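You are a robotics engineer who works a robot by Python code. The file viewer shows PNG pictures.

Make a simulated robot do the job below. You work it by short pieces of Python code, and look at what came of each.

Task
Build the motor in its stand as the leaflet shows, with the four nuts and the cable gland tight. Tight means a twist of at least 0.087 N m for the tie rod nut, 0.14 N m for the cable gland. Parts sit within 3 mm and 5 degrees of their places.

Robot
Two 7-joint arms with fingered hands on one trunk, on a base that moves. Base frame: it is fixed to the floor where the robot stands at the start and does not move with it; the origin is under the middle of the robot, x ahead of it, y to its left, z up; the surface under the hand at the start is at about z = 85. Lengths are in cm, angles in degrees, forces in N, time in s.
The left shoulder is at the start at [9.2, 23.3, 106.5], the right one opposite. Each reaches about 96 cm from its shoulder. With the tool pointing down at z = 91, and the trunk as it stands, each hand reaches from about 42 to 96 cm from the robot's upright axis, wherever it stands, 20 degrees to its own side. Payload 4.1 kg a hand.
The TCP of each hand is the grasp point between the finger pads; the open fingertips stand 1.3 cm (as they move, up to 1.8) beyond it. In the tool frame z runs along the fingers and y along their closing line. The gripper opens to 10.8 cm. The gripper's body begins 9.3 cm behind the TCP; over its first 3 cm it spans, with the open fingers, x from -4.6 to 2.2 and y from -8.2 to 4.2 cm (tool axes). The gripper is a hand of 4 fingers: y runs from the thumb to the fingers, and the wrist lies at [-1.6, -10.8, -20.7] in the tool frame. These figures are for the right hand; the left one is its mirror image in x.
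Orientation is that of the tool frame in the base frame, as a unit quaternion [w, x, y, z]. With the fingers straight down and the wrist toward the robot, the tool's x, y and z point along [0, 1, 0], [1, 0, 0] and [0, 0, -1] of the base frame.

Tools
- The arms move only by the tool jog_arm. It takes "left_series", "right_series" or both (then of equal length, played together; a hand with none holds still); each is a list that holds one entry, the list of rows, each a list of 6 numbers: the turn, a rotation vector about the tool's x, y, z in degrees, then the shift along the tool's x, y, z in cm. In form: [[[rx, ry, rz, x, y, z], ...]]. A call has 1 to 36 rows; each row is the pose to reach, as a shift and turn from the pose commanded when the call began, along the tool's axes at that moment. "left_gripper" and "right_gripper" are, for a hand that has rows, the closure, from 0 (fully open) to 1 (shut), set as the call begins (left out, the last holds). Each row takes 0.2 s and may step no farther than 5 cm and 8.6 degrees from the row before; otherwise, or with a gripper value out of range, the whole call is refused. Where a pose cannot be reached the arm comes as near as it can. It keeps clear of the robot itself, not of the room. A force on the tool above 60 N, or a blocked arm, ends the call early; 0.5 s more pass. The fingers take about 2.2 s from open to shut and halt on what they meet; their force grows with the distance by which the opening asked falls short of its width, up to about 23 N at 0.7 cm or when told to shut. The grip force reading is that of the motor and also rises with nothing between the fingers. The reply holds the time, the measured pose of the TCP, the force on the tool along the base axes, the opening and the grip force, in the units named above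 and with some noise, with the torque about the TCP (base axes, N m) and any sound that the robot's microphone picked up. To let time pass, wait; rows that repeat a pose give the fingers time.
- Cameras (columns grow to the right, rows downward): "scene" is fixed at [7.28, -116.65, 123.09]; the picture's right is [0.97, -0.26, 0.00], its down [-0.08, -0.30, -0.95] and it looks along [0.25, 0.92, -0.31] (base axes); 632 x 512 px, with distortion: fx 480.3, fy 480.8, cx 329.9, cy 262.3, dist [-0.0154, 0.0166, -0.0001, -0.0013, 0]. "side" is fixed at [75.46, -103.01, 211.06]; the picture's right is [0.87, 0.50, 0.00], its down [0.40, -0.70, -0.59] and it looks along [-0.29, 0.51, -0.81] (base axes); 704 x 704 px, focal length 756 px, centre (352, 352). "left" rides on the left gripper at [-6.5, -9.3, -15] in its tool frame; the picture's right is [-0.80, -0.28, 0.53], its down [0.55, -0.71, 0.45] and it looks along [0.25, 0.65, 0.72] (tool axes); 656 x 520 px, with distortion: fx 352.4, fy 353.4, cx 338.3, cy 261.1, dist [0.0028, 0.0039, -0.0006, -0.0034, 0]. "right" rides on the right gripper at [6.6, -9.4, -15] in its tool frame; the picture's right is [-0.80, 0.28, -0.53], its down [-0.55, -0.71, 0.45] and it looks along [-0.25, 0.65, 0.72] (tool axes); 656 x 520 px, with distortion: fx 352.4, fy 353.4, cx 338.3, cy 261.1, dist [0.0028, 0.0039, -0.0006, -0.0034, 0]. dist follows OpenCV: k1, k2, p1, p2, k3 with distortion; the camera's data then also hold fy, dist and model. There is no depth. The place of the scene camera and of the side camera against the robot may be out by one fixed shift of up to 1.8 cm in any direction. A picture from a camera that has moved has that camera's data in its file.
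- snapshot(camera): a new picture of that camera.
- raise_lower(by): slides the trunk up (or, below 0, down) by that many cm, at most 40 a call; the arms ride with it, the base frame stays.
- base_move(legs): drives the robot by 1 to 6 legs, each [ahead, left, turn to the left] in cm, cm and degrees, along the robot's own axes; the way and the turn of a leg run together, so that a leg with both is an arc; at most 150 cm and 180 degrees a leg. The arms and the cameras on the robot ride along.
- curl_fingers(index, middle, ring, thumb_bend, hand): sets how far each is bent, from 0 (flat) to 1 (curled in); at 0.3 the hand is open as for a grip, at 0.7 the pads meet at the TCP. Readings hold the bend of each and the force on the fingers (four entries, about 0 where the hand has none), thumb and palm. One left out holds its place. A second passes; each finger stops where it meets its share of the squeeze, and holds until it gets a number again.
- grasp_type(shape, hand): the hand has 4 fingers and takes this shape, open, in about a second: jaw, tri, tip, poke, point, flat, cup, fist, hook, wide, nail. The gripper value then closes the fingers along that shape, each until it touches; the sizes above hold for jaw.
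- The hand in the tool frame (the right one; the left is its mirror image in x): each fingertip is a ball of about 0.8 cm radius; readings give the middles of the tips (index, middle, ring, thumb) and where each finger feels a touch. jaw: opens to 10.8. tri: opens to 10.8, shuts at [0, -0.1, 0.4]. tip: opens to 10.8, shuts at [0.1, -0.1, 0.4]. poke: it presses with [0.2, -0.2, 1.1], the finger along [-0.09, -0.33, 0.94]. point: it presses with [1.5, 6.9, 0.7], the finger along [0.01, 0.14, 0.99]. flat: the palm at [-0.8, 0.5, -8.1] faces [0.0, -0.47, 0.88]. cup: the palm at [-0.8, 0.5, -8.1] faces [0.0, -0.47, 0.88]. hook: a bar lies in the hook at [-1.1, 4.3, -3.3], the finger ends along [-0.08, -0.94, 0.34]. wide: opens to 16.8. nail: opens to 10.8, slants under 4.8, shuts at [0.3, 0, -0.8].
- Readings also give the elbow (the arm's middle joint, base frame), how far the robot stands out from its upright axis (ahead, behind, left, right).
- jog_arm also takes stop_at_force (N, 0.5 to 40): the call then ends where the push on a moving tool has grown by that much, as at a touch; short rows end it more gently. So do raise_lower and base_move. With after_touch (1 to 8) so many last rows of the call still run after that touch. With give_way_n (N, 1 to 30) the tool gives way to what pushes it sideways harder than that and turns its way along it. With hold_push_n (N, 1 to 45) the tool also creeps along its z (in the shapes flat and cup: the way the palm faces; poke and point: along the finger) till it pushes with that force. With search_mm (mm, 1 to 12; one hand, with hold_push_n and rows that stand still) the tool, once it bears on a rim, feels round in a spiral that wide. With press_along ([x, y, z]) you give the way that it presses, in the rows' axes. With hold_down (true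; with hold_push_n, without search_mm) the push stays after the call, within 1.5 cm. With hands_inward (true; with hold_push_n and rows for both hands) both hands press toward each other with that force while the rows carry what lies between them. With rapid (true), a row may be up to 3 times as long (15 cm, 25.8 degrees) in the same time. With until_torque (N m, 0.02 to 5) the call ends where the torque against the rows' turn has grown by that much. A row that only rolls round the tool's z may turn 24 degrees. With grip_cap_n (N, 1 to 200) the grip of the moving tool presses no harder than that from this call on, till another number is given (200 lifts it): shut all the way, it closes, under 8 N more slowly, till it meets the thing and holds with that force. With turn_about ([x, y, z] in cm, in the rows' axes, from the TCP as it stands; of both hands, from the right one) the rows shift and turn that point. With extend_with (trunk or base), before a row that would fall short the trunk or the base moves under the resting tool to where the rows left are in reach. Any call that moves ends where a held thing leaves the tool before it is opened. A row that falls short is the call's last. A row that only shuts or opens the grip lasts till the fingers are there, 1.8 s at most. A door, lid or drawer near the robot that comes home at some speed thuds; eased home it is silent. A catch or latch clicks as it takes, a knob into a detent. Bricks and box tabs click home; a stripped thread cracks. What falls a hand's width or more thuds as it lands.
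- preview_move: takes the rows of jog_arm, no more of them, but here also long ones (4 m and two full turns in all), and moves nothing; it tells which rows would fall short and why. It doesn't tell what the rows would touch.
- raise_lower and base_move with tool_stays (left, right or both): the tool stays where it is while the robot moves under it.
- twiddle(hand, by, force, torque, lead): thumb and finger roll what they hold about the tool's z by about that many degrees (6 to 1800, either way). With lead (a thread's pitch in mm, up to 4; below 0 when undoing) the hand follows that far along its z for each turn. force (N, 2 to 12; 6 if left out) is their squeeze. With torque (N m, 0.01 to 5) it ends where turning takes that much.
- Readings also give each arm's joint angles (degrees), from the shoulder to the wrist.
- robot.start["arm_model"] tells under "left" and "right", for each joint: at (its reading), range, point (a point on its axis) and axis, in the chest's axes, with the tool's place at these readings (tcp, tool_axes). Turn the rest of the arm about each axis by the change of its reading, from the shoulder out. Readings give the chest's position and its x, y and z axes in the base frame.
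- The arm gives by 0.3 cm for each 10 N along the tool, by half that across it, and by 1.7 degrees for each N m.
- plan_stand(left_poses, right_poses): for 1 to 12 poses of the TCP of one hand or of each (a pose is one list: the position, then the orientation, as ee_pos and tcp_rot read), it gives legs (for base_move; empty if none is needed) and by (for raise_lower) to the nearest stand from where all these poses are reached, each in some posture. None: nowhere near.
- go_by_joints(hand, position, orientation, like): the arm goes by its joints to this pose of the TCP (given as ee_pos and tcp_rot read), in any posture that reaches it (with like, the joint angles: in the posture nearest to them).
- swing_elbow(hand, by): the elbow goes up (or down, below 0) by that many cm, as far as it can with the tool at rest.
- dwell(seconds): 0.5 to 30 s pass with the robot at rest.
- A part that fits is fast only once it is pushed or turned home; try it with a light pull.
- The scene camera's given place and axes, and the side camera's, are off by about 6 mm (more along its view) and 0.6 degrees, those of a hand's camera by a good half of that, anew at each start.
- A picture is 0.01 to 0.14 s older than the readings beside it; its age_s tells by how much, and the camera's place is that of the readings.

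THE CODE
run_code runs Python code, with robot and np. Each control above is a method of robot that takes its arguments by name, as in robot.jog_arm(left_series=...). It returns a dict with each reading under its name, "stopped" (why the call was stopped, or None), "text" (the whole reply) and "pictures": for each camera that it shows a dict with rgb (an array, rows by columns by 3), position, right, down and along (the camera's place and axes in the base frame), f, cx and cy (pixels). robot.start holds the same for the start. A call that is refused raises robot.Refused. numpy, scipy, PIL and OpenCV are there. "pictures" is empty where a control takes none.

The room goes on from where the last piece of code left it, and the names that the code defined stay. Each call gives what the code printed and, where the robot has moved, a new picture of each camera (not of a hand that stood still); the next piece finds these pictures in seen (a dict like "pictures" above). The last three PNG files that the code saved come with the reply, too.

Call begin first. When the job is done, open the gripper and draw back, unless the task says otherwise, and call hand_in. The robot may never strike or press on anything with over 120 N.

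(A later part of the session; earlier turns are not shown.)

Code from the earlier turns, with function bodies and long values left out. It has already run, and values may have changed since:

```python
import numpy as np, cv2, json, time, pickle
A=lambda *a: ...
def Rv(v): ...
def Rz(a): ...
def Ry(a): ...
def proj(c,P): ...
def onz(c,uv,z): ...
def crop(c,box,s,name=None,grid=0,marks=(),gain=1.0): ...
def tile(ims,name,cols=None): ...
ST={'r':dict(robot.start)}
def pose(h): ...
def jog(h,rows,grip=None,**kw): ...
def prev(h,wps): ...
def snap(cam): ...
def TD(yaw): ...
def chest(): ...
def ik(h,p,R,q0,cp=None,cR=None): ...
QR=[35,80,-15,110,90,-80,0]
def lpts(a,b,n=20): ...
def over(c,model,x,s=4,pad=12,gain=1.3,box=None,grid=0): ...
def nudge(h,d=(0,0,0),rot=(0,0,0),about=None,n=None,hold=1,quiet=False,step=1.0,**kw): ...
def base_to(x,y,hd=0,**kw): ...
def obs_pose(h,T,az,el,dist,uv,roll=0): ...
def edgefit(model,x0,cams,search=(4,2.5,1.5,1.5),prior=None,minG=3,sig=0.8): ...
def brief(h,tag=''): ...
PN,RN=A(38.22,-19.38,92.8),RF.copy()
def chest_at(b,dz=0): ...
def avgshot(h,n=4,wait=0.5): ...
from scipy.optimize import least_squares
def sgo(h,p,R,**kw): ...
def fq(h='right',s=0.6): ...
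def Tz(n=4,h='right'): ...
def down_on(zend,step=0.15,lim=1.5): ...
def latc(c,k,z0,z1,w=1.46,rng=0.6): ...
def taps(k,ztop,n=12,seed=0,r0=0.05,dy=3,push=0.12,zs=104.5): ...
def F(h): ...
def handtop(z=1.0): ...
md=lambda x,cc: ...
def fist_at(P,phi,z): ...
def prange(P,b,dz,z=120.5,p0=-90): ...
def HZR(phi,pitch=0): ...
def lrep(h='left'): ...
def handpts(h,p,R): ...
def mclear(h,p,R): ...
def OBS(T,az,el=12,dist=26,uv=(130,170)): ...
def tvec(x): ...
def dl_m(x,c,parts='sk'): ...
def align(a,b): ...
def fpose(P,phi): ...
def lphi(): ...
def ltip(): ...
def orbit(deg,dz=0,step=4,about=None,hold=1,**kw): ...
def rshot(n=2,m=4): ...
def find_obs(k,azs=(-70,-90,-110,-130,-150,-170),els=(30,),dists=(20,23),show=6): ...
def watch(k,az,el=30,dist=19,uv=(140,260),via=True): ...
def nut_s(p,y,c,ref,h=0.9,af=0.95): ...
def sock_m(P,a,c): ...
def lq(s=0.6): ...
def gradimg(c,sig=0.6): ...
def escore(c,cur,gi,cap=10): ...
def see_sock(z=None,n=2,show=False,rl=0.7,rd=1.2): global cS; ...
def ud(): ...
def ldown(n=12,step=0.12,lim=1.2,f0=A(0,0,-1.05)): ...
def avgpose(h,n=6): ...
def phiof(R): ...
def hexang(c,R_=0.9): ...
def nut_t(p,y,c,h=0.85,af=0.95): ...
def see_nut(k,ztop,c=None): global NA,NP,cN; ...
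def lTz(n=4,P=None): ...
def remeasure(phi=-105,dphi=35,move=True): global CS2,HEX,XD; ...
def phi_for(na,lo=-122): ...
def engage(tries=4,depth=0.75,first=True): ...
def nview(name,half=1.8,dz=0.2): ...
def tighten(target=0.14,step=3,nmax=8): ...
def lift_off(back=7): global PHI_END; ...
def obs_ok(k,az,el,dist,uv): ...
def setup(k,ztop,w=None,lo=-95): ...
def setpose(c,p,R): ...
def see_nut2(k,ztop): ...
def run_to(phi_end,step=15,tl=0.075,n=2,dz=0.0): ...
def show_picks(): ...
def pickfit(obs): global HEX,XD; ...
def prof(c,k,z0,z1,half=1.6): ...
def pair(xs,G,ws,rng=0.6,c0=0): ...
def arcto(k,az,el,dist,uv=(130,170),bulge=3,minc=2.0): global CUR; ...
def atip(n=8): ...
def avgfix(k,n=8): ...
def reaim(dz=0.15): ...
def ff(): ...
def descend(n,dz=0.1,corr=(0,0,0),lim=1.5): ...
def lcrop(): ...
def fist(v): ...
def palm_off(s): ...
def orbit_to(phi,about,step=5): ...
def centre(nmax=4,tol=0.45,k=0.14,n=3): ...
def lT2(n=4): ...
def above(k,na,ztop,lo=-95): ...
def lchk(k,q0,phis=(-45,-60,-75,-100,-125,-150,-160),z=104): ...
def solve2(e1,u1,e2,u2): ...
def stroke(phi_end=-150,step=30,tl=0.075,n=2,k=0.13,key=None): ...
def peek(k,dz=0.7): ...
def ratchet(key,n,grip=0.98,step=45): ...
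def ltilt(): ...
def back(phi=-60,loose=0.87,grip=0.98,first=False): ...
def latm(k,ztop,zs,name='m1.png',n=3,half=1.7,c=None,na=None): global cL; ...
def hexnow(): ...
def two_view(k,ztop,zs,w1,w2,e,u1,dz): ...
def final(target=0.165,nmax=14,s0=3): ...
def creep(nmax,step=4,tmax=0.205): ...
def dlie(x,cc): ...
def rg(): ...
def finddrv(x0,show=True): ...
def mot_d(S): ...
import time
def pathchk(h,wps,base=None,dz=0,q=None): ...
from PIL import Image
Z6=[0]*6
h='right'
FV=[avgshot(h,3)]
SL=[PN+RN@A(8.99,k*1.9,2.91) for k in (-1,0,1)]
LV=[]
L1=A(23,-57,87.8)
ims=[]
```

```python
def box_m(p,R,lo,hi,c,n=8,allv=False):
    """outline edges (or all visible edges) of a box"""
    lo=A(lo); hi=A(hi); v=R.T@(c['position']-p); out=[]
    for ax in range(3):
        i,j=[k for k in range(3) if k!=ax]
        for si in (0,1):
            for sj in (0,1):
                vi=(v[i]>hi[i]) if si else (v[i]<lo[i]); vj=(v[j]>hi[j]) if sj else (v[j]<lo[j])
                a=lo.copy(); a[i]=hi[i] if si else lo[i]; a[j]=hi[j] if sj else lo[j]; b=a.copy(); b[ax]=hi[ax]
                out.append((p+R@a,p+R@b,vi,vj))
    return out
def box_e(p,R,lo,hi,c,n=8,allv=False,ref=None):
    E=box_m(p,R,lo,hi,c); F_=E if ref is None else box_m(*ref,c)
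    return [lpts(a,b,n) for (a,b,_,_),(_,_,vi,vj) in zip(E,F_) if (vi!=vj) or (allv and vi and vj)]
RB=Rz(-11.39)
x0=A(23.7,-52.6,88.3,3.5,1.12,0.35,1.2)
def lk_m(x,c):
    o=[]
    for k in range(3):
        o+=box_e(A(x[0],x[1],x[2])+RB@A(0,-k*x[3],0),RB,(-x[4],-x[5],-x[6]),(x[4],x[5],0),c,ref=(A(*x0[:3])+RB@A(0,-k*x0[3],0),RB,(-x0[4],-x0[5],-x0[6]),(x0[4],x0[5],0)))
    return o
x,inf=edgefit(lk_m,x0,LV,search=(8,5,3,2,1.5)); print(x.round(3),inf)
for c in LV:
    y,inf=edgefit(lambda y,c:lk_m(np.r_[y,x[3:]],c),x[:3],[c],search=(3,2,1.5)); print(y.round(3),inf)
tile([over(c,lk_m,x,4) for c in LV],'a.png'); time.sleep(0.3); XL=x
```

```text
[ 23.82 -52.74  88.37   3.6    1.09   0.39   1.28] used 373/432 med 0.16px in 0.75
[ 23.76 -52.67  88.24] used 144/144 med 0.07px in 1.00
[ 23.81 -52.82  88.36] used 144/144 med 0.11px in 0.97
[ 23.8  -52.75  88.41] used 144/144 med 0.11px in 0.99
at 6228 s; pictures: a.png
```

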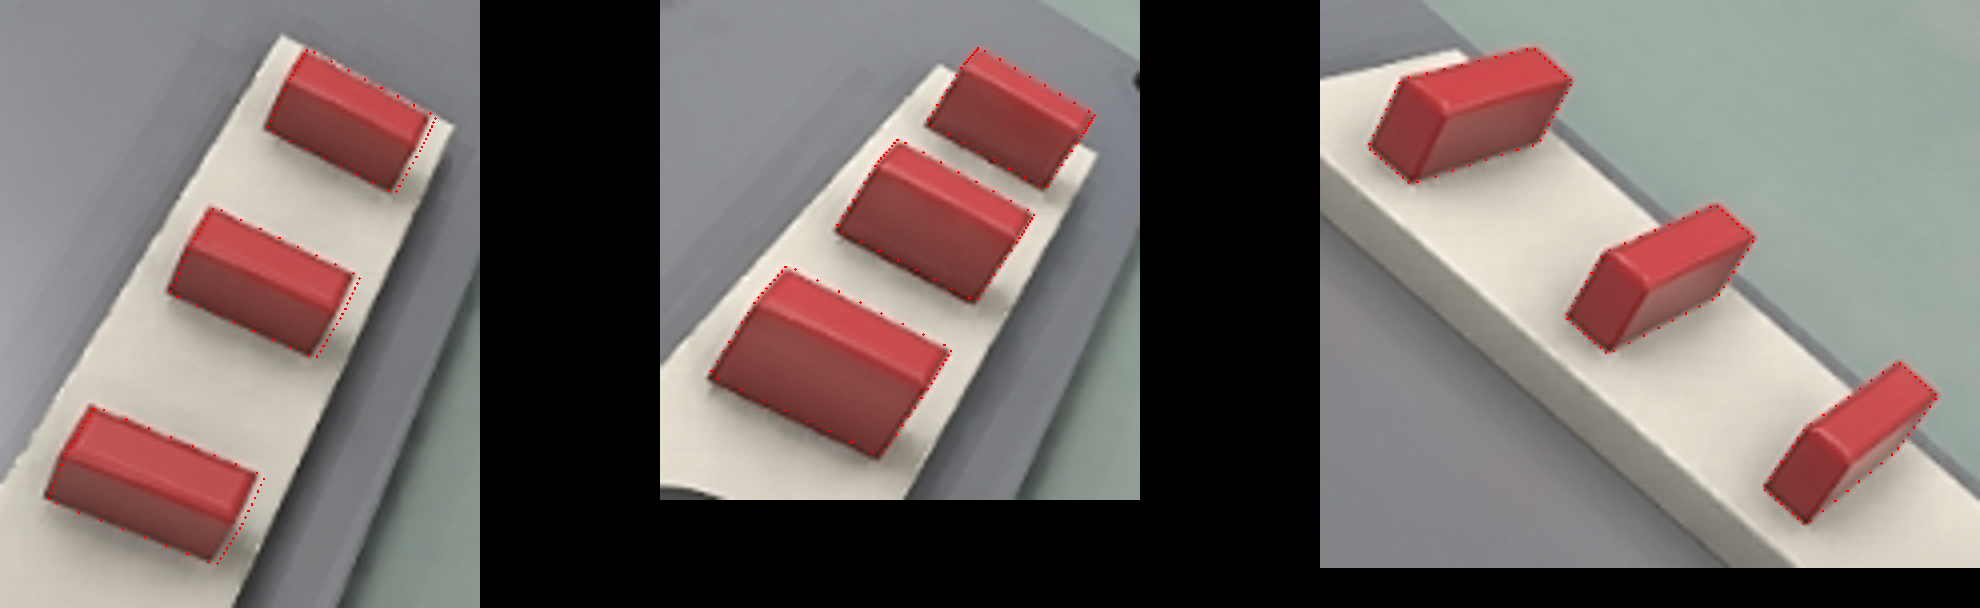

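```python
LK=[A(23.79,-52.75,88.35)+RB@A(0,-3.6*k,0) for k in range(3)]
RL=TD(78.61)@Ry(-20); ML=A(0.22,-0.03,-0.85)
def lkfit(P0,c,search=(6,3,2,1.5)):
    m=lambda x,c:box_e(A(x),RB,(-1.09,-.39,-1.28),(1.09,.39,0),c,ref=(A(P0),RB,(-1.09,-.39,-1.28),(1.09,.39,0)))
    return edgefit(m,A(P0),[c],search=search,prior=[1,1,0.15])
p,R=pose(h); sgo(h,p+A(0,0,3),R,step=2,quiet=True)
sgo(h,LK[0]+A(0,0,5)-RL@ML,RL,step=2,astep=6)
jog(h,[Z6]*3,grip=0.83); brief(h); print(ST['r']['right_fingertips'])
sgo(h,LK[0]+A(0,0,2.2)-RL@ML,RL,step=0.8)
c=avgshot(h,3); print(lkfit(LK[0],c),LK[0],lkfit(LK[1],c),LK[1]); u=proj(c,LK[0]); crop(c,(u[0]-80,u[1]-70,u[0]+80,u[1]+90),5,'a.png',gain=1.3); time.sleep(0.3)
```

```text
[r] t=6232 p=[ 24.35 -53.02  92.48] yaw=78.7 tilt=20.1 F=[-0.6  0.   0.9] T=[0.02 0.01 0.  ] w=2.27 g=0.0 ff=[0.1, 0.0, 0.1, 0.1, 0.0, 0.0]  
[r] t=6233 p=[ 24.38 -52.97  92.45] yaw=78.6 tilt=19.9 F=[ 0.4 -0.5  0.1] T=[ 0.01 -0.04  0.  ] w=1.76 g=0.0 ff=[0.0, 0.0, 0.0, 0.0, 0.1, 0.0]  
[[0.18, 1.74, -0.69], [-1.03, -0.44, -5.1], [-2.7, -0.84, -6.0], [0.03, -1.67, -0.86]]
[r] t=6234 p=[ 24.36 -52.8   89.97] yaw=78.6 tilt=19.9 F=[-0.4  0.5 -0.2] T=[-0.03 -0.04 -0.02] w=1.76 g=0.1 ff=[0.0, 0.1, 0.0, 0.1, 0.0, 0.0]  
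(array([ 23.73, -52.78,  88.33]), 'used 48/48 med 0.11px in 1.00') [ 23.79 -52.75  88.35] (array([ 23.02, -56.3 ,  88.33]), 'used 48/48 med 0.13px in 0.94') [ 23.08 -56.28  88.35]
at 6235 s; pictures: scene, right, side, a.png
```

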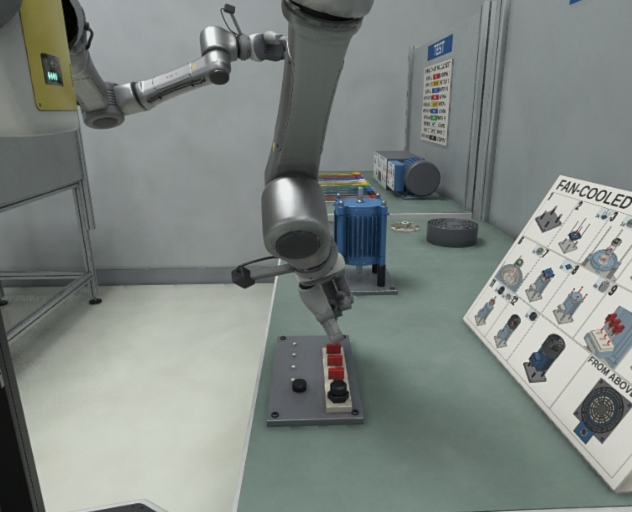

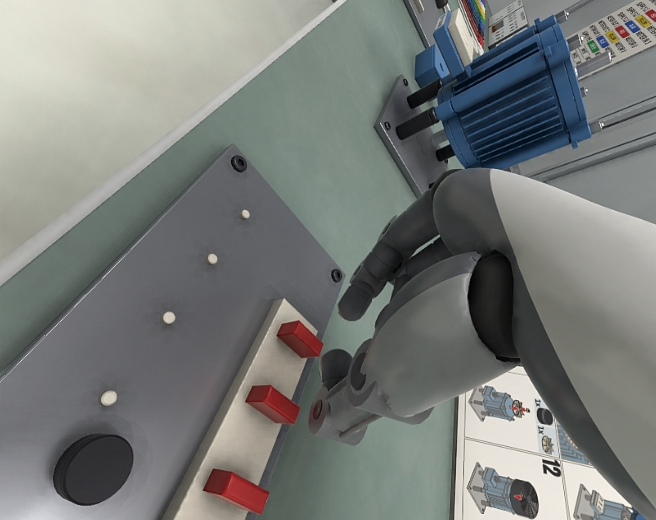

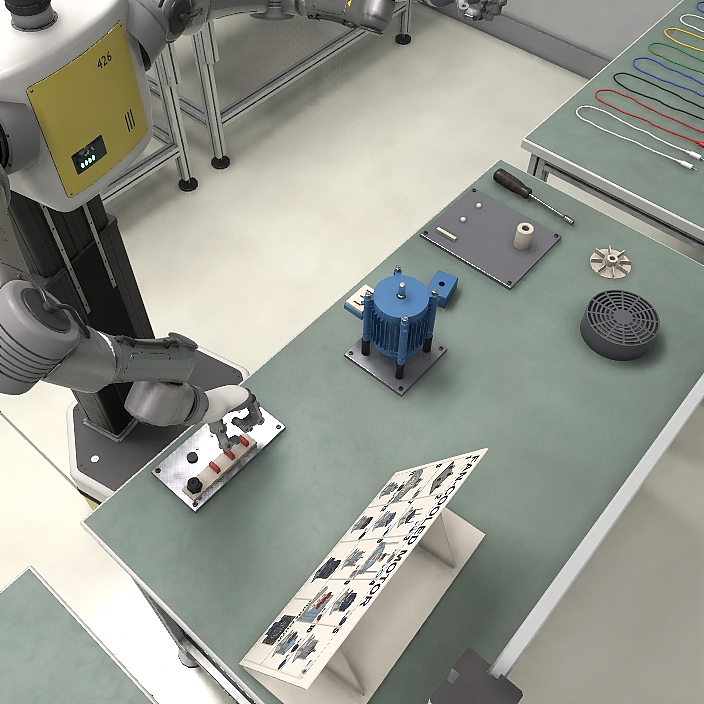

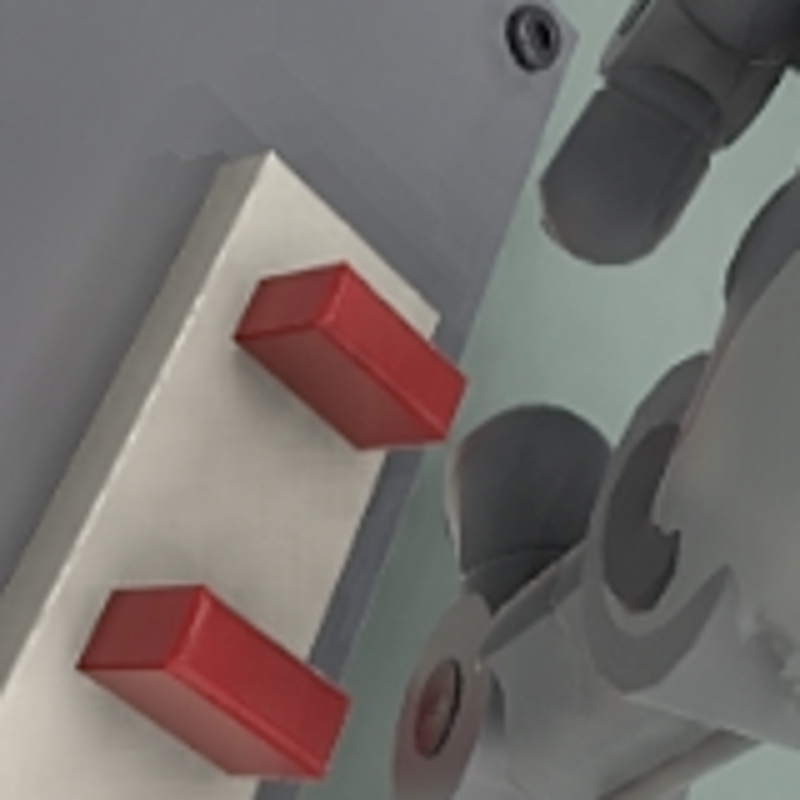

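```python
def tipsW(h):
    p,R=pose(h); return p+A(ST['r'][h+'_fingertips'])@R.T
LK[0]=A(23.75,-52.77,88.34)
sgo(h,LK[0]+A(0,0,0.42)-RL@ML,RL,step=0.4)
jog(h,[Z6]*8,grip=1.0,grip_cap_n=4); brief(h); print(ST['r']['right_fingertips'],ST['r'].get('right_touch'))
T=tipsW(h); print((T[[0,3]]-LK[0])@RB)
c=avgshot(h,3); print(lkfit(LK[0],c)); u=proj(c,LK[0]); crop(c,(u[0]-60,u[1]-60,u[0]+60,u[1]+70),6,'a.png',gain=1.4); time.sleep(0.3)
```

```text
[r] t=6236 p=[ 24.25 -52.79  87.93] yaw=78.6 tilt=19.9 F=[ 0.  -0.2  0.7] T=[0.01 0.   0.  ] w=1.76 g=0.2 ff=[0.0, 0.2, 0.0, 0.1, 0.1, 0.0]  
[r] t=6239 p=[ 24.25 -52.79  87.93] yaw=78.6 tilt=19.9 F=[0.5 0.1 0.4] T=[ 0.04 -0.02 -0.01] w=0.27 g=4.3 ff=[3.3, 0.0, 0.0, 0.0, 3.4, 0.1]  
[[0.24, 0.89, -0.65], [-0.89, -0.37, -5.87], [-2.74, -0.7, -6.7], [0.19, -1.07, -0.92]] [[0.45, 0.4, -0.48], None, None, [0.16, -0.42, -0.21]]
[[ 0.05  0.97  0.12]
 [ 0.   -0.99  0.39]]
(array([ 23.75, -52.81,  88.3 ]), 'used 31/48 med 0.24px in 0.65')
at 6239 s; pictures: scene, right, side, a.png
```

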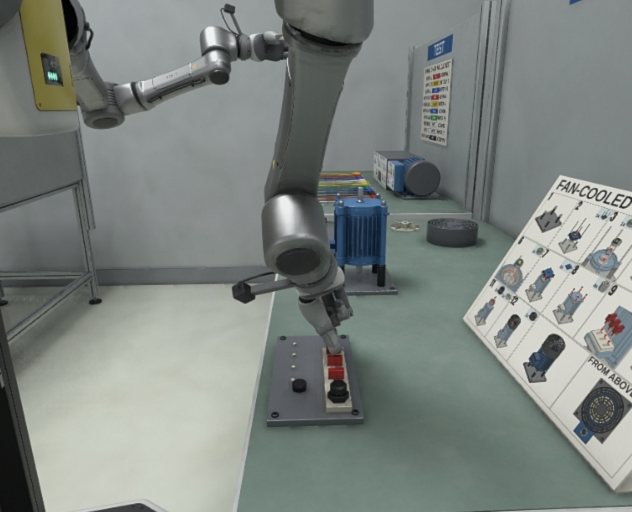

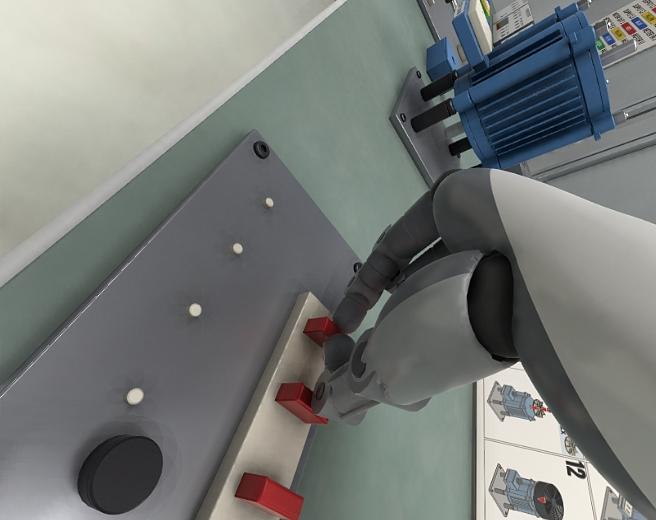

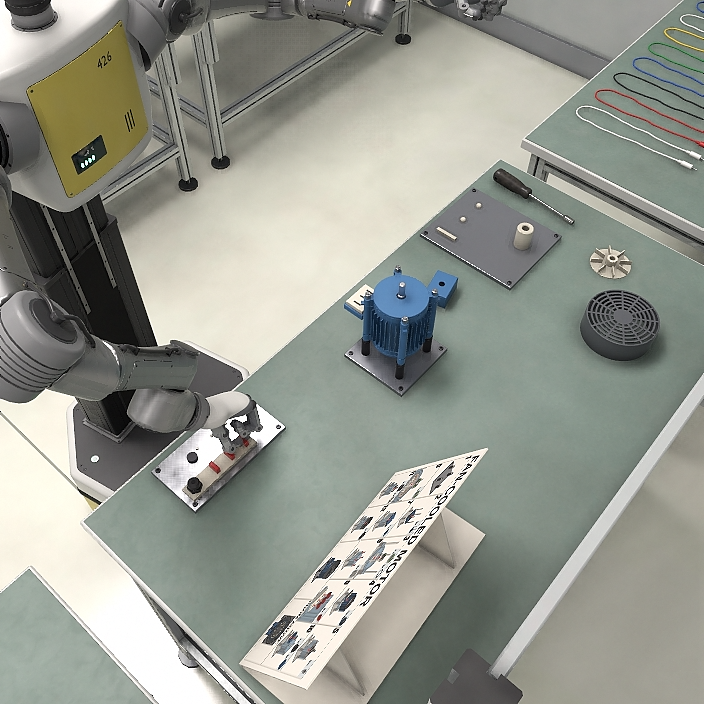

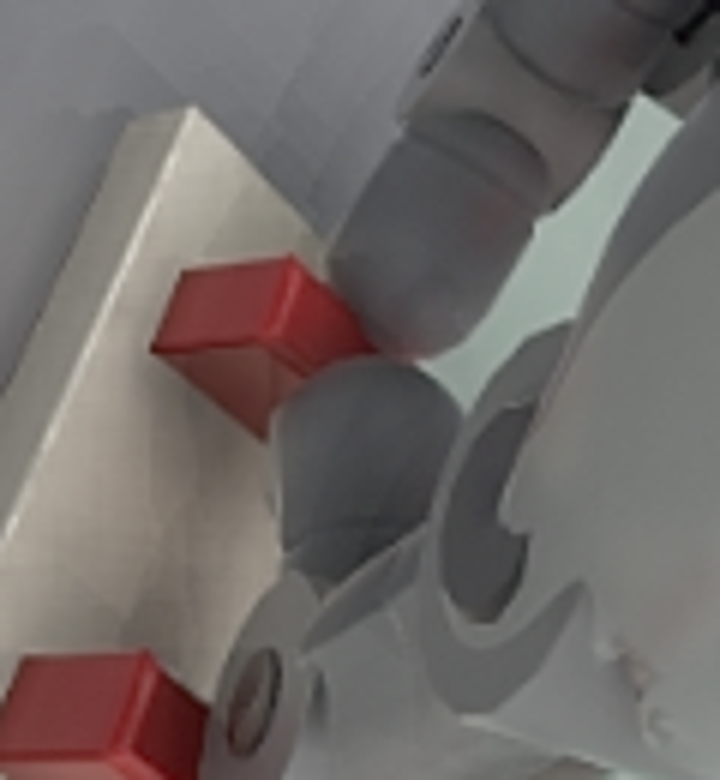

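```python
ims=[]
for k in range(3):
    nudge(h,(0,0,0.3),step=0.15); print(ST['r']['right_fingertips'][0],ST['r']['right_fingertips'][3],ST['r'].get('right_touch'))
    c=avgshot(h,2,wait=0); ims.append(crop(c,(285,290,375,380),6,gain=1.5))
tile(ims,'a.png'); time.sleep(0.3)
```

```text
[r] t=6240 p=[ 24.24 -52.95  88.21] yaw=78.7 tilt=20.1 F=[0.  0.6 0.6] T=[0.   0.   0.03] w=0.27 g=4.3 ff=[3.0, 0.0, 0.1, 0.1, 3.1, 0.1]  
[0.24, 0.89, -0.65] [0.19, -1.07, -0.92] [[0.49, 0.35, -0.53], None, None, [0.04, -0.37, -0.34]]
[r] t=6241 p=[ 24.17 -52.87  88.46] yaw=78.7 tilt=20.1 F=[-0.4 -0.7 -0.2] T=[ 0.01 -0.01  0.02] w=0.27 g=4.3 ff=[2.9, 0.1, 0.0, 0.0, 3.3, 0.1]  
[0.24, 0.89, -0.65] [0.19, -1.07, -0.92] [[0.43, 0.45, -0.56], None, None, [-0.04, -0.44, -0.26]]
[r] t=6241 p=[ 24.35 -52.87  88.78] yaw=78.7 tilt=20.1 F=[-0.5  0.   0.1] T=[-0.01 -0.02 -0.02] w=0.27 g=5.2 ff=[2.9, 0.1, 0.0, 0.0, 2.9, 0.0]  
[0.24, 0.89, -0.65] [0.19, -1.07, -0.92] [[0.24, 0.42, -0.31], None, None, [-0.09, -0.41, -0.37]]
at 6241 s; pictures: scene, right, side, a.png
```

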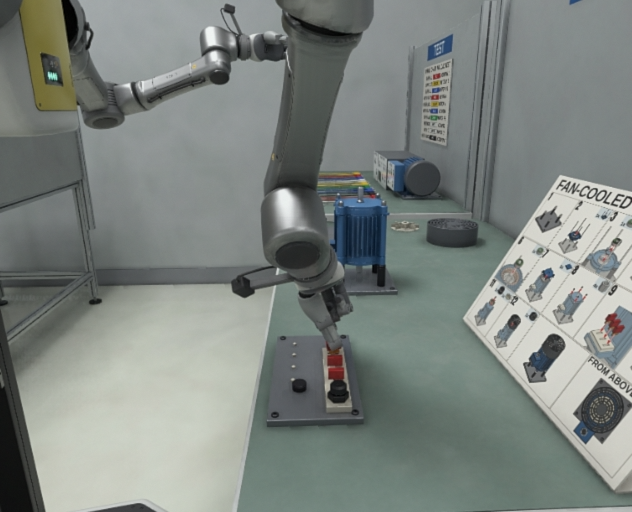

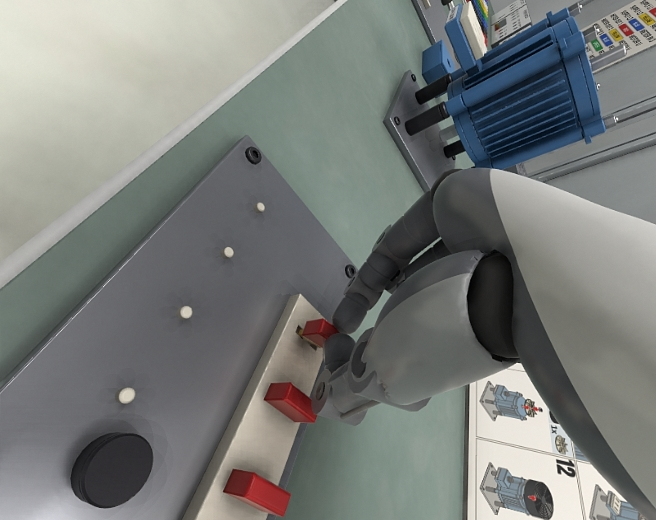

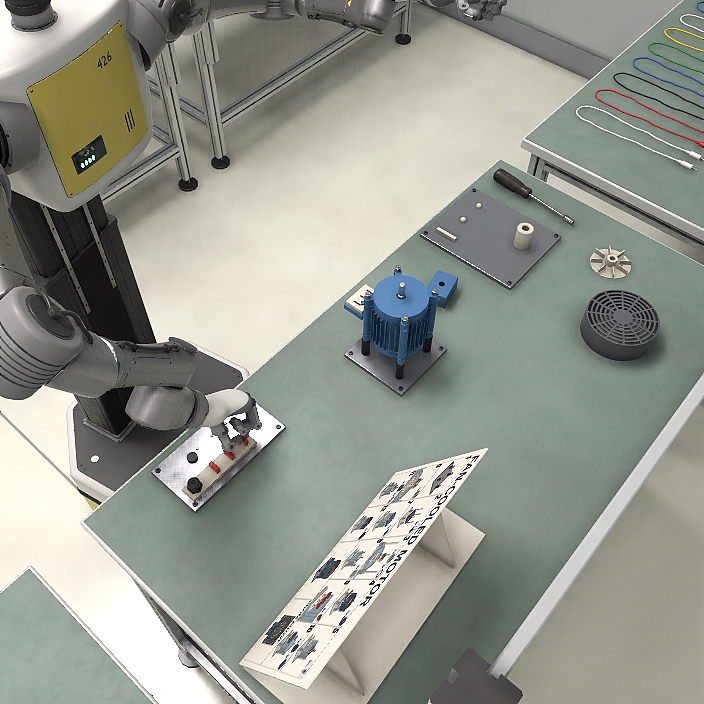

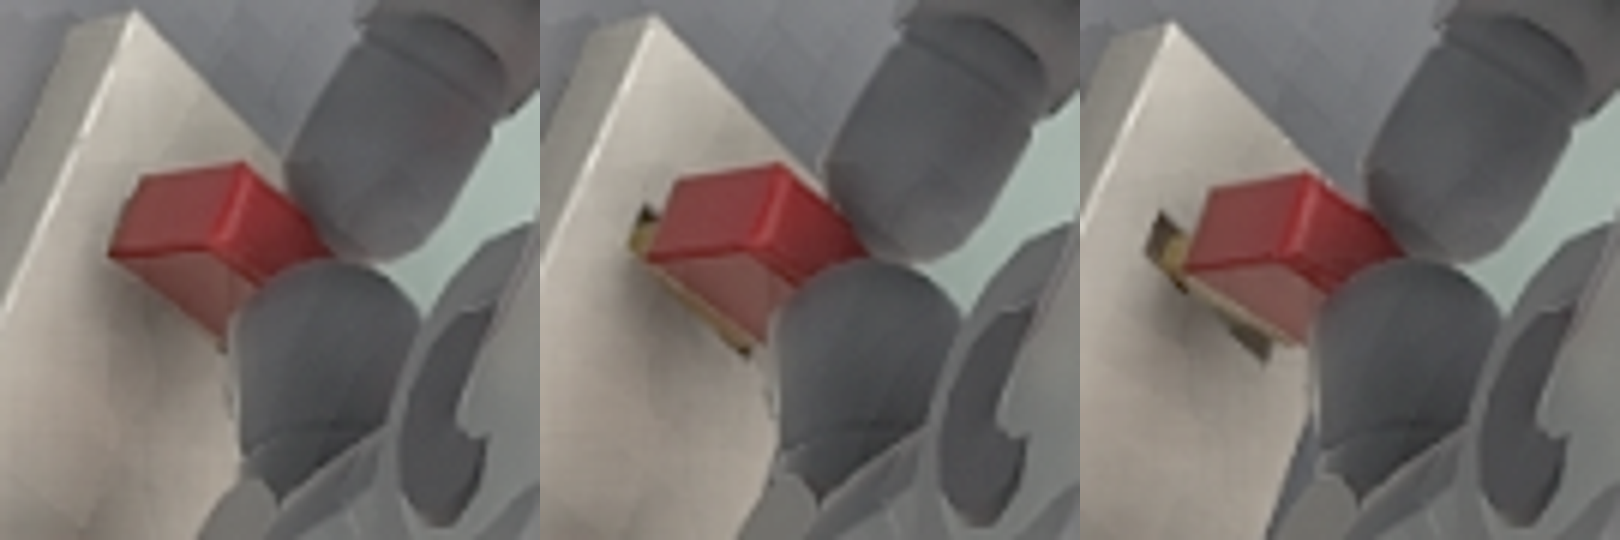

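```python
ims=[]
nudge(h,(0,0,0.4),step=0.15)
for k in range(3):
    c=avgshot(h,2,wait=1.0); ims.append(crop(c,(285,290,375,380),6,gain=1.5)); brief(h); print(ST['r'].get('right_touch'))
tile(ims,'a.png'); time.sleep(0.3)
```

```text
[r] t=6242 p=[ 24.28 -52.91  89.26] yaw=78.6 tilt=19.9 F=[-1.1  0.1  0.3] T=[ 0.02  0.02 -0.01] w=0.27 g=2.7 ff=[2.0, 0.0, 0.1, 0.1, 1.9, 0.1]  
[r] t=6243 p=[ 24.28 -52.91  89.25] yaw=78.6 tilt=19.9 F=[ 0.1  0.2 -0.4] T=[-0.04  0.02  0.  ] w=0.26 g=3.3 ff=[1.9, 0.0, 0.0, 0.0, 2.0, 0.0]  
[[-0.24, 0.49, -0.08], None, None, [-0.31, -0.3, -0.14]]
[r] t=6244 p=[ 24.28 -52.91  89.26] yaw=78.6 tilt=19.9 F=[-0.2 -0.7 -0.1] T=[0.01 0.01 0.  ] w=0.29 g=2.8 ff=[1.6, 0.0, 0.1, 0.0, 1.7, 0.0]  
[[-0.24, 0.49, -0.14], None, None, [-0.36, -0.31, -0.22]]
[r] t=6245 p=[ 24.28 -52.91  89.26] yaw=78.6 tilt=19.9 F=[-0.3  0.8 -0.5] T=[ 0.   -0.01  0.04] w=0.27 g=2.5 ff=[1.9, 0.0, 0.1, 0.0, 1.8, 0.0]  
[[-0.22, 0.43, -0.06], None, None, [-0.27, -0.29, -0.17]]
at 6245 s; pictures: scene, right, side, a.png
```

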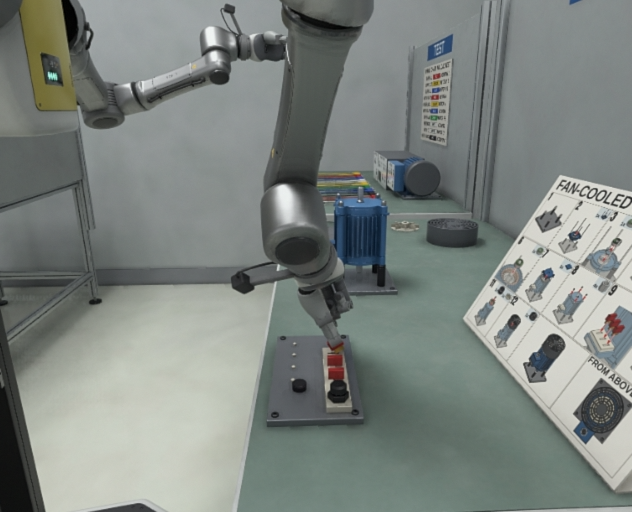

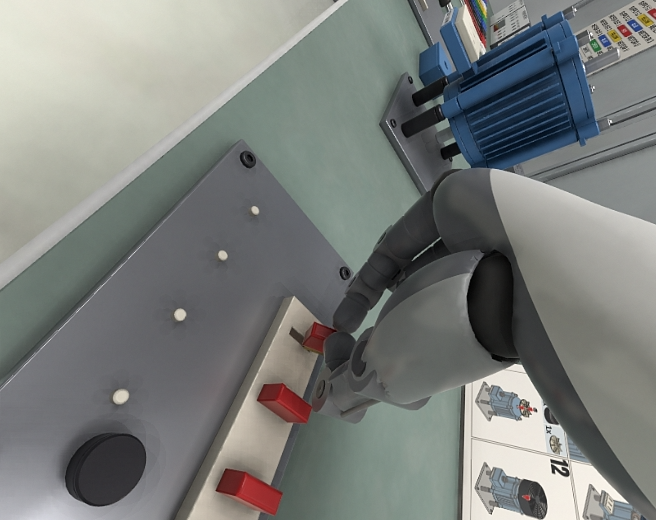

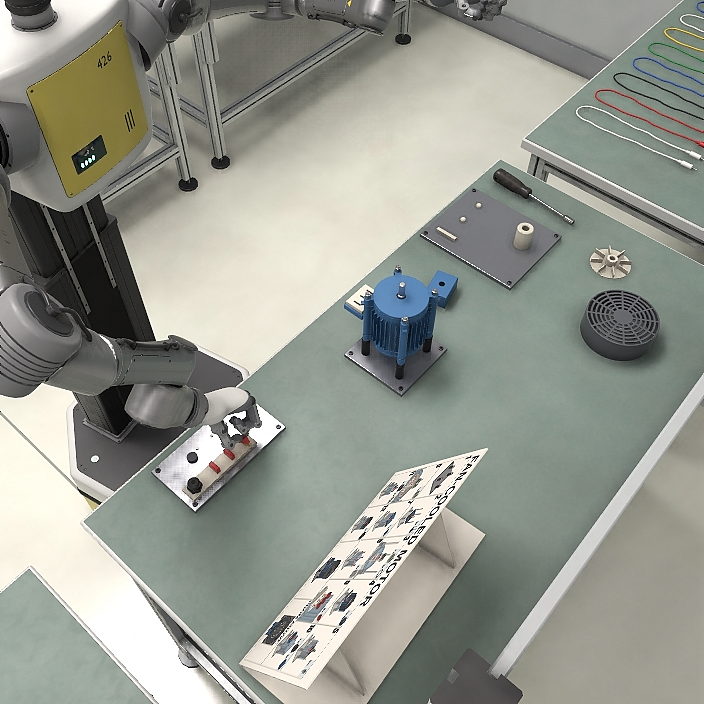

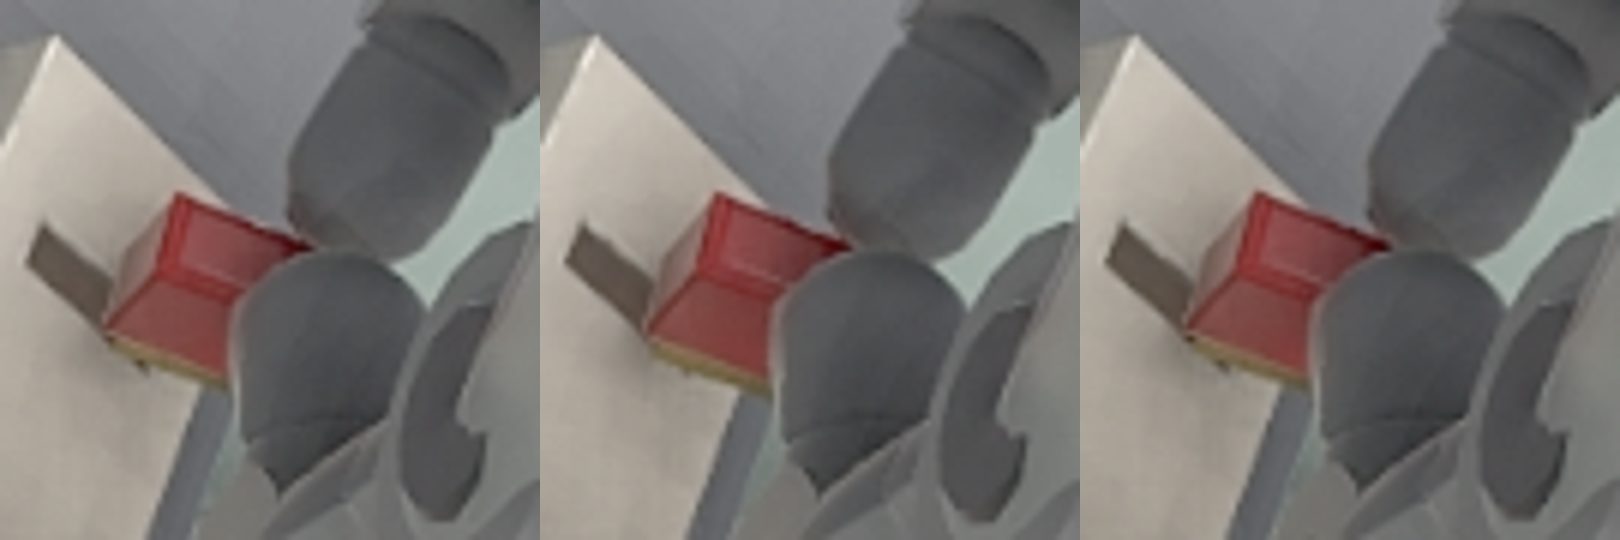

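```python
def pxs(pts,org=(285,290),s=6): return A(pts)/s+A(org)-0.5
p,R=pose(h)
cor=pxs([(178,192),(163,275),(107,335),(122,250)]); C3=A([(-1.1,.4,0),(-1.1,-.4,0),(-1.1,-.4,-1.3),(-1.1,.4,-1.3)])
ed=pxs([(312,245),(240,300),(225,372)]); E3=[((-1.1,.4,0),(1.1,.4,0)),((-1.1,-.4,0),(1.1,-.4,0)),((-1.1,-.4,-1.3),(1.1,-.4,-1.3))]
def f(x):
    Q=RB@Rv(x[3:]); P=x[:3]; o=list((proj(c,P+C3@Q.T)-cor).ravel())
    for e,(a,b) in zip(ed,E3):
        a=proj(c,P+Q@A(a)); b=proj(c,P+Q@A(b)); t=(b-a)/np.linalg.norm(b-a); o.append((e-a)@A(-t[1],t[0]))
    T=tipsW(h); o.append(((P-(T[0]+T[3])/2)@RB[:,1])*3)
    return A(o)
o=least_squares(f,np.r_[LK[0]+A(0,0,1),0,-20,0]); print(o.x.round(2),o.fun.round(1)); Q=RB@Rv(o.x[3:]); print('top centre rel. rack place',(o.x[:3]-LK[0])@RB,'axes',(RB.T@Q).round(2)); print((tipsW(h)[[0,3]]-o.x[:3])@Q)
LO,HI=(-1.09,-.39,-1.28),(1.09,.39,0)
over(c,lambda x,c:box_e(x[:3],RB@Rv(x[3:]),LO,HI,c,allv=True),o.x,8,gain=1.5).save('a.png'); time.sleep(0.3)
```

```text
[ 24.08 -52.74  88.93  -3.85 -26.75   8.51] [ 0.2  0.  -0.1  0.1 -0.3 -0.4  0.1  0.3  0.7 -0.4 -0.2  0.4]
top centre rel. rack place [0.31 0.09 0.59] axes [[ 0.88 -0.13 -0.45]
 [ 0.16  0.99  0.03]
 [ 0.44 -0.1   0.89]]
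[[ 0.31  0.7   0.88]
 [ 0.09 -1.09  1.12]]
at 6245 s; pictures: a.png
```

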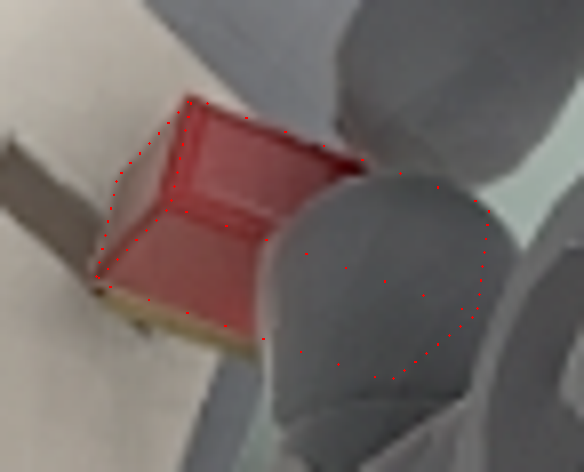

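```python
TM=p+R@A(-0.27,0.08,-0.13)
def f2(x):
    o=f(x); o[-1]=((x[:3]-TM)@(RB@Rv(x[3:]))[:,1])*10; return o
o=least_squares(f2,o.x); print(o.x.round(2),o.fun.round(1)); Q=RB@Rv(o.x[3:]); print((TM-o.x[:3])@Q)
PT=R.T@(o.x[:3]-p); QT=R.T@Q   # link in tool frame
def lpose(P,Qw=None):
    Qw=RB if Qw is None else Qw; Rn=Qw@QT.T; return A(P)-Rn@PT,Rn
nudge(h,(0,0,0.5),step=0.15)
pn,Rn=lpose(LK[0]+A(0,0,1.3)); print(pn,np.degrees(np.arctan2(Rn[1,1],Rn[0,1])))
p1,R1=pose(h); 
from scipy.spatial.transform import Rotation as Rot
rvv=np.degrees(Rot.from_matrix(Rn@R1.T).as_rotvec()); Pn=p1+R1@PT
nudge(h,LK[0]+A(0,0,1.45)-Pn,rvv,about=Pn,n=16)
c=avgshot(h,3); p,R=pose(h); print(ST['r'].get('right_touch'))
over(c,lambda x,c:box_e(p+R@PT,R@QT,LO,HI,c,allv=True),0,8,gain=1.5,pad=25).save('a.png'); time.sleep(0.3)
```

```text
[ 23.9  -52.84  89.12  -3.43 -27.01   8.36] [ 0.3 -0.1 -0.1  0.1 -0.3 -0.3  0.2  0.2  0.8 -0.5 -0.4  0.2]
[ 0.69 -0.02  0.05]
[r] t=6247 p=[ 24.2  -52.95  89.85] yaw=78.6 tilt=19.9 F=[ 0.  -0.6 -0.9] T=[ 0.03 -0.02  0.  ] w=0.11 g=2.7 ff=[2.0, 0.0, 0.1, 0.1, 2.0, 0.0]  
[ 24.13 -52.9   89.59] 69.7603993511513
[r] t=6251 p=[ 24.09 -52.84  89.79] yaw=70.1 tilt=7.0 F=[ 0.8  0.4 -0.5] T=[ 0.   -0.01  0.  ] w=0.01 g=3.4 ff=[2.5, 0.0, 0.0, 0.1, 2.5, 0.0]  
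[[-0.24, 0.36, 0.02], None, None, [-0.35, -0.33, -0.02]]
at 6251 s; pictures: scene, right, side, a.png
```

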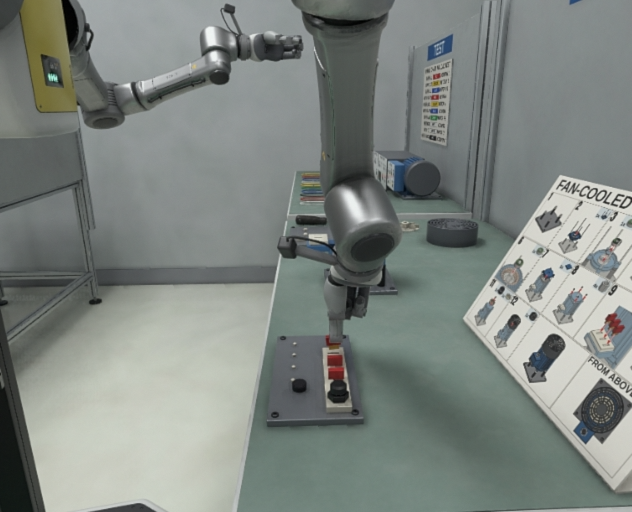

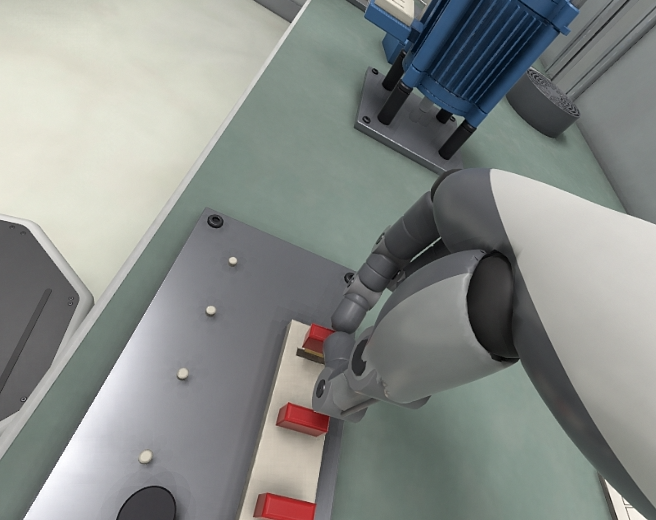

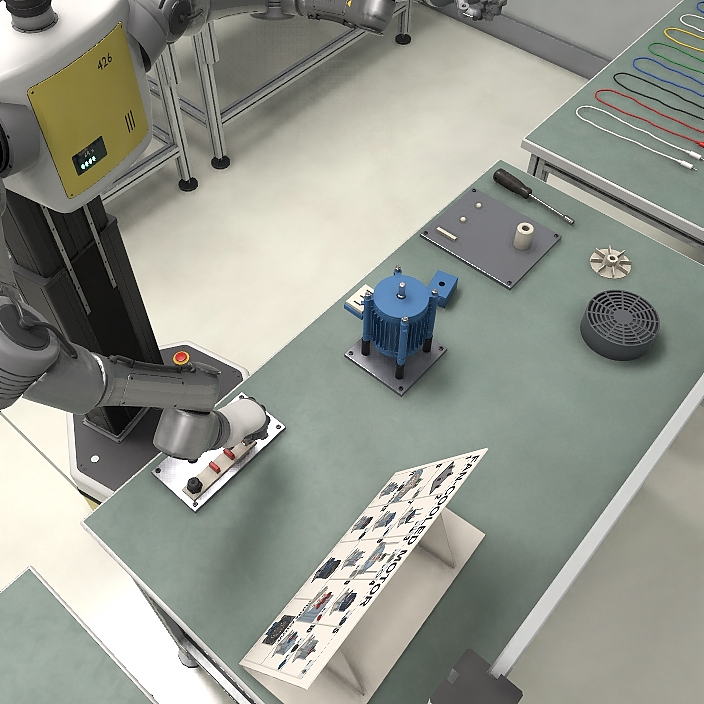

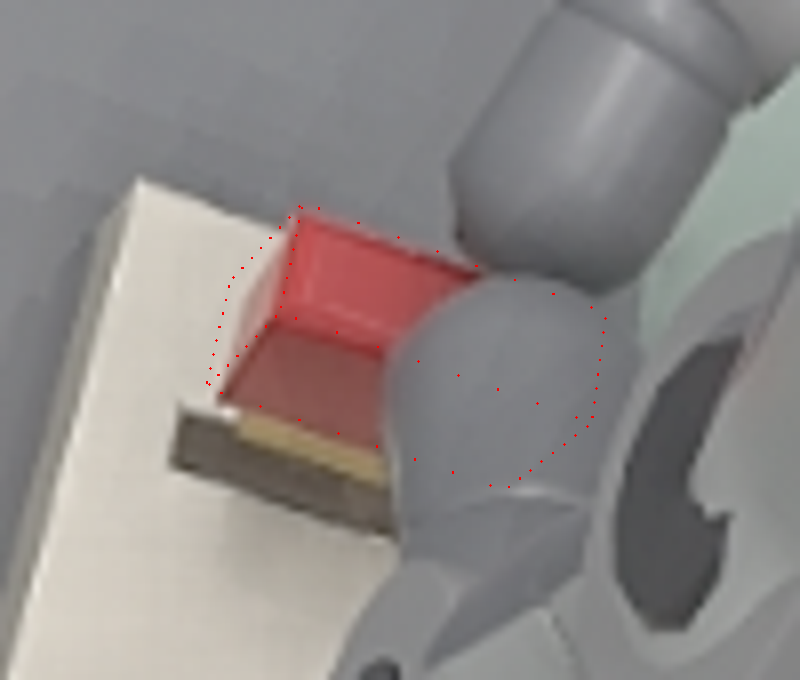

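```python
u=proj(c,np.vstack([a for a,b in box_e(p+R@PT,R@QT,LO,HI,c,allv=True)])); org=np.round(u.min(0)-25)
cor=pxs([(303,212),(275,320),(218,398),(245,305)],org,8); ed=pxs([(475,268),(385,352),(385,452)],org,8)
TM=p+R@A(-0.3,0.02,0.0)
o=least_squares(f2,np.r_[p+R@PT,0,0,0]); print(o.x.round(2),o.fun.round(1)); Q=RB@Rv(o.x[3:]); print('touch in link',(TM-o.x[:3])@Q,'rel',(o.x[:3]-LK[0])@RB)
sl=pxs([(183,408),(170,465),(392,533)],org,8); print('slot',[((onz(c,s,87.06)-LK[0])@RB).round(2) for s in sl])
bl=pxs([(238,440),(385,485)],org,8)
for L in (0.6,0.7,0.8,0.9):
    z=o.x[2]-1.3-L; print(L,[((onz(c,s,z)-o.x[:3])@Q).round(2) for s in bl])
cs=dict(snap('scene')); a=cs['rgb'].astype(float)
for i in range(3): a+=snap('scene')['rgb']
crop((a/4).astype(np.uint8),(310,320,360,385),14,'a.png',grid=10,gain=1.2); time.sleep(0.3)
```

```text
[ 23.72 -52.74  89.85  -0.83  -6.4   -1.26] [-0.1 -0.4  0.1 -0.1  0.2  0.8  0.1 -0.9  0.2 -0.3 -0.6  0.3]
touch in link [ 0.66 -0.03 -0.18] rel [-0.03  0.02  1.51]
slot [array([-0.84,  0.19, -1.28]), array([-0.84, -0.24, -1.28]), array([ 0.86, -0.18, -1.28])]
0.6 [array([-0.83, -0.34, -1.82]), array([ 0.25, -0.27, -1.94])]
0.7 [array([-0.82, -0.29, -1.92]), array([ 0.27, -0.22, -2.05])]
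0.8 [array([-0.8 , -0.24, -2.03]), array([ 0.29, -0.17, -2.15])]
0.9 [array([-0.78, -0.19, -2.13]), array([ 0.32, -0.12, -2.25])]
at 6251 s; pictures: a.png
```

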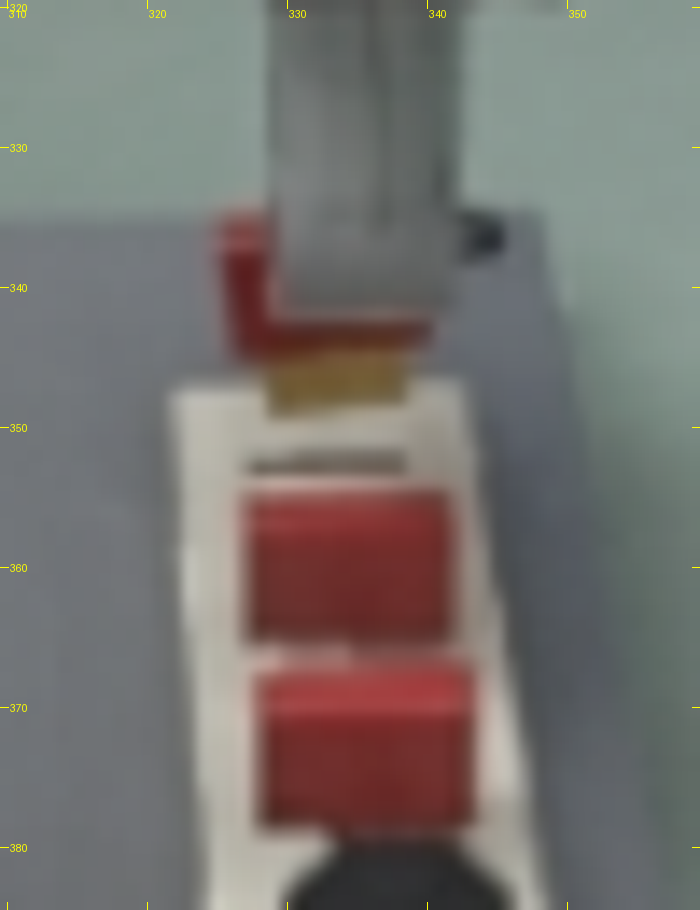

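```python
PT=R.T@(o.x[:3]-p); QT=R.T@Q
pn,Rn=lpose(LK[0]+A(0,0,1.3)); p1,R1=pose(h)
rvv=np.degrees(Rot.from_matrix(Rn@R1.T).as_rotvec()); Pn=p1+R1@PT
nudge(h,LK[0]+RB@A(0.05,0.02,1.05)-Pn,rvv,about=Pn,n=5)
ims=[]
for k in range(3):
    nudge(h,(0,0,-0.3),step=0.1); c=avgshot(h,2,wait=0); ims.append(crop(c,(285,300,365,380),7,gain=1.4))
tile(ims,'a.png'); time.sleep(0.3)
```

```text
[r] t=6253 p=[ 24.24 -52.68  89.2 ] yaw=71.2 tilt=13.4 F=[ 1.1 -0.2  0.6] T=[ 0.   -0.05  0.01] w=0.11 g=2.8 ff=[2.7, 0.0, 0.0, 0.0, 2.7, 0.1]  
[r] t=6254 p=[ 24.3  -52.73  88.77] yaw=71.2 tilt=13.4 F=[-0.4  0.  -0.4] T=[-0.01 -0.02 -0.01] w=0.07 g=3.3 ff=[2.3, 0.0, 0.0, 0.0, 2.4, 0.0]  
[r] t=6256 p=[ 24.2  -52.76  88.53] yaw=71.2 tilt=13.4 F=[-0.3 -0.4  0.5] T=[-0.01 -0.05 -0.01] w=0.0 g=2.6 ff=[2.4, 0.0, 0.0, 0.1, 2.6, 0.0]  
[r] t=6257 p=[ 24.24 -52.82  88.21] yaw=71.2 tilt=13.4 F=[-1.   0.5  0.7] T=[0.05 0.04 0.02] w=0.0 g=3.2 ff=[2.2, 0.1, 0.0, 0.0, 2.2, 0.0]
at 6257 s; pictures: scene, right, side, a.png
```

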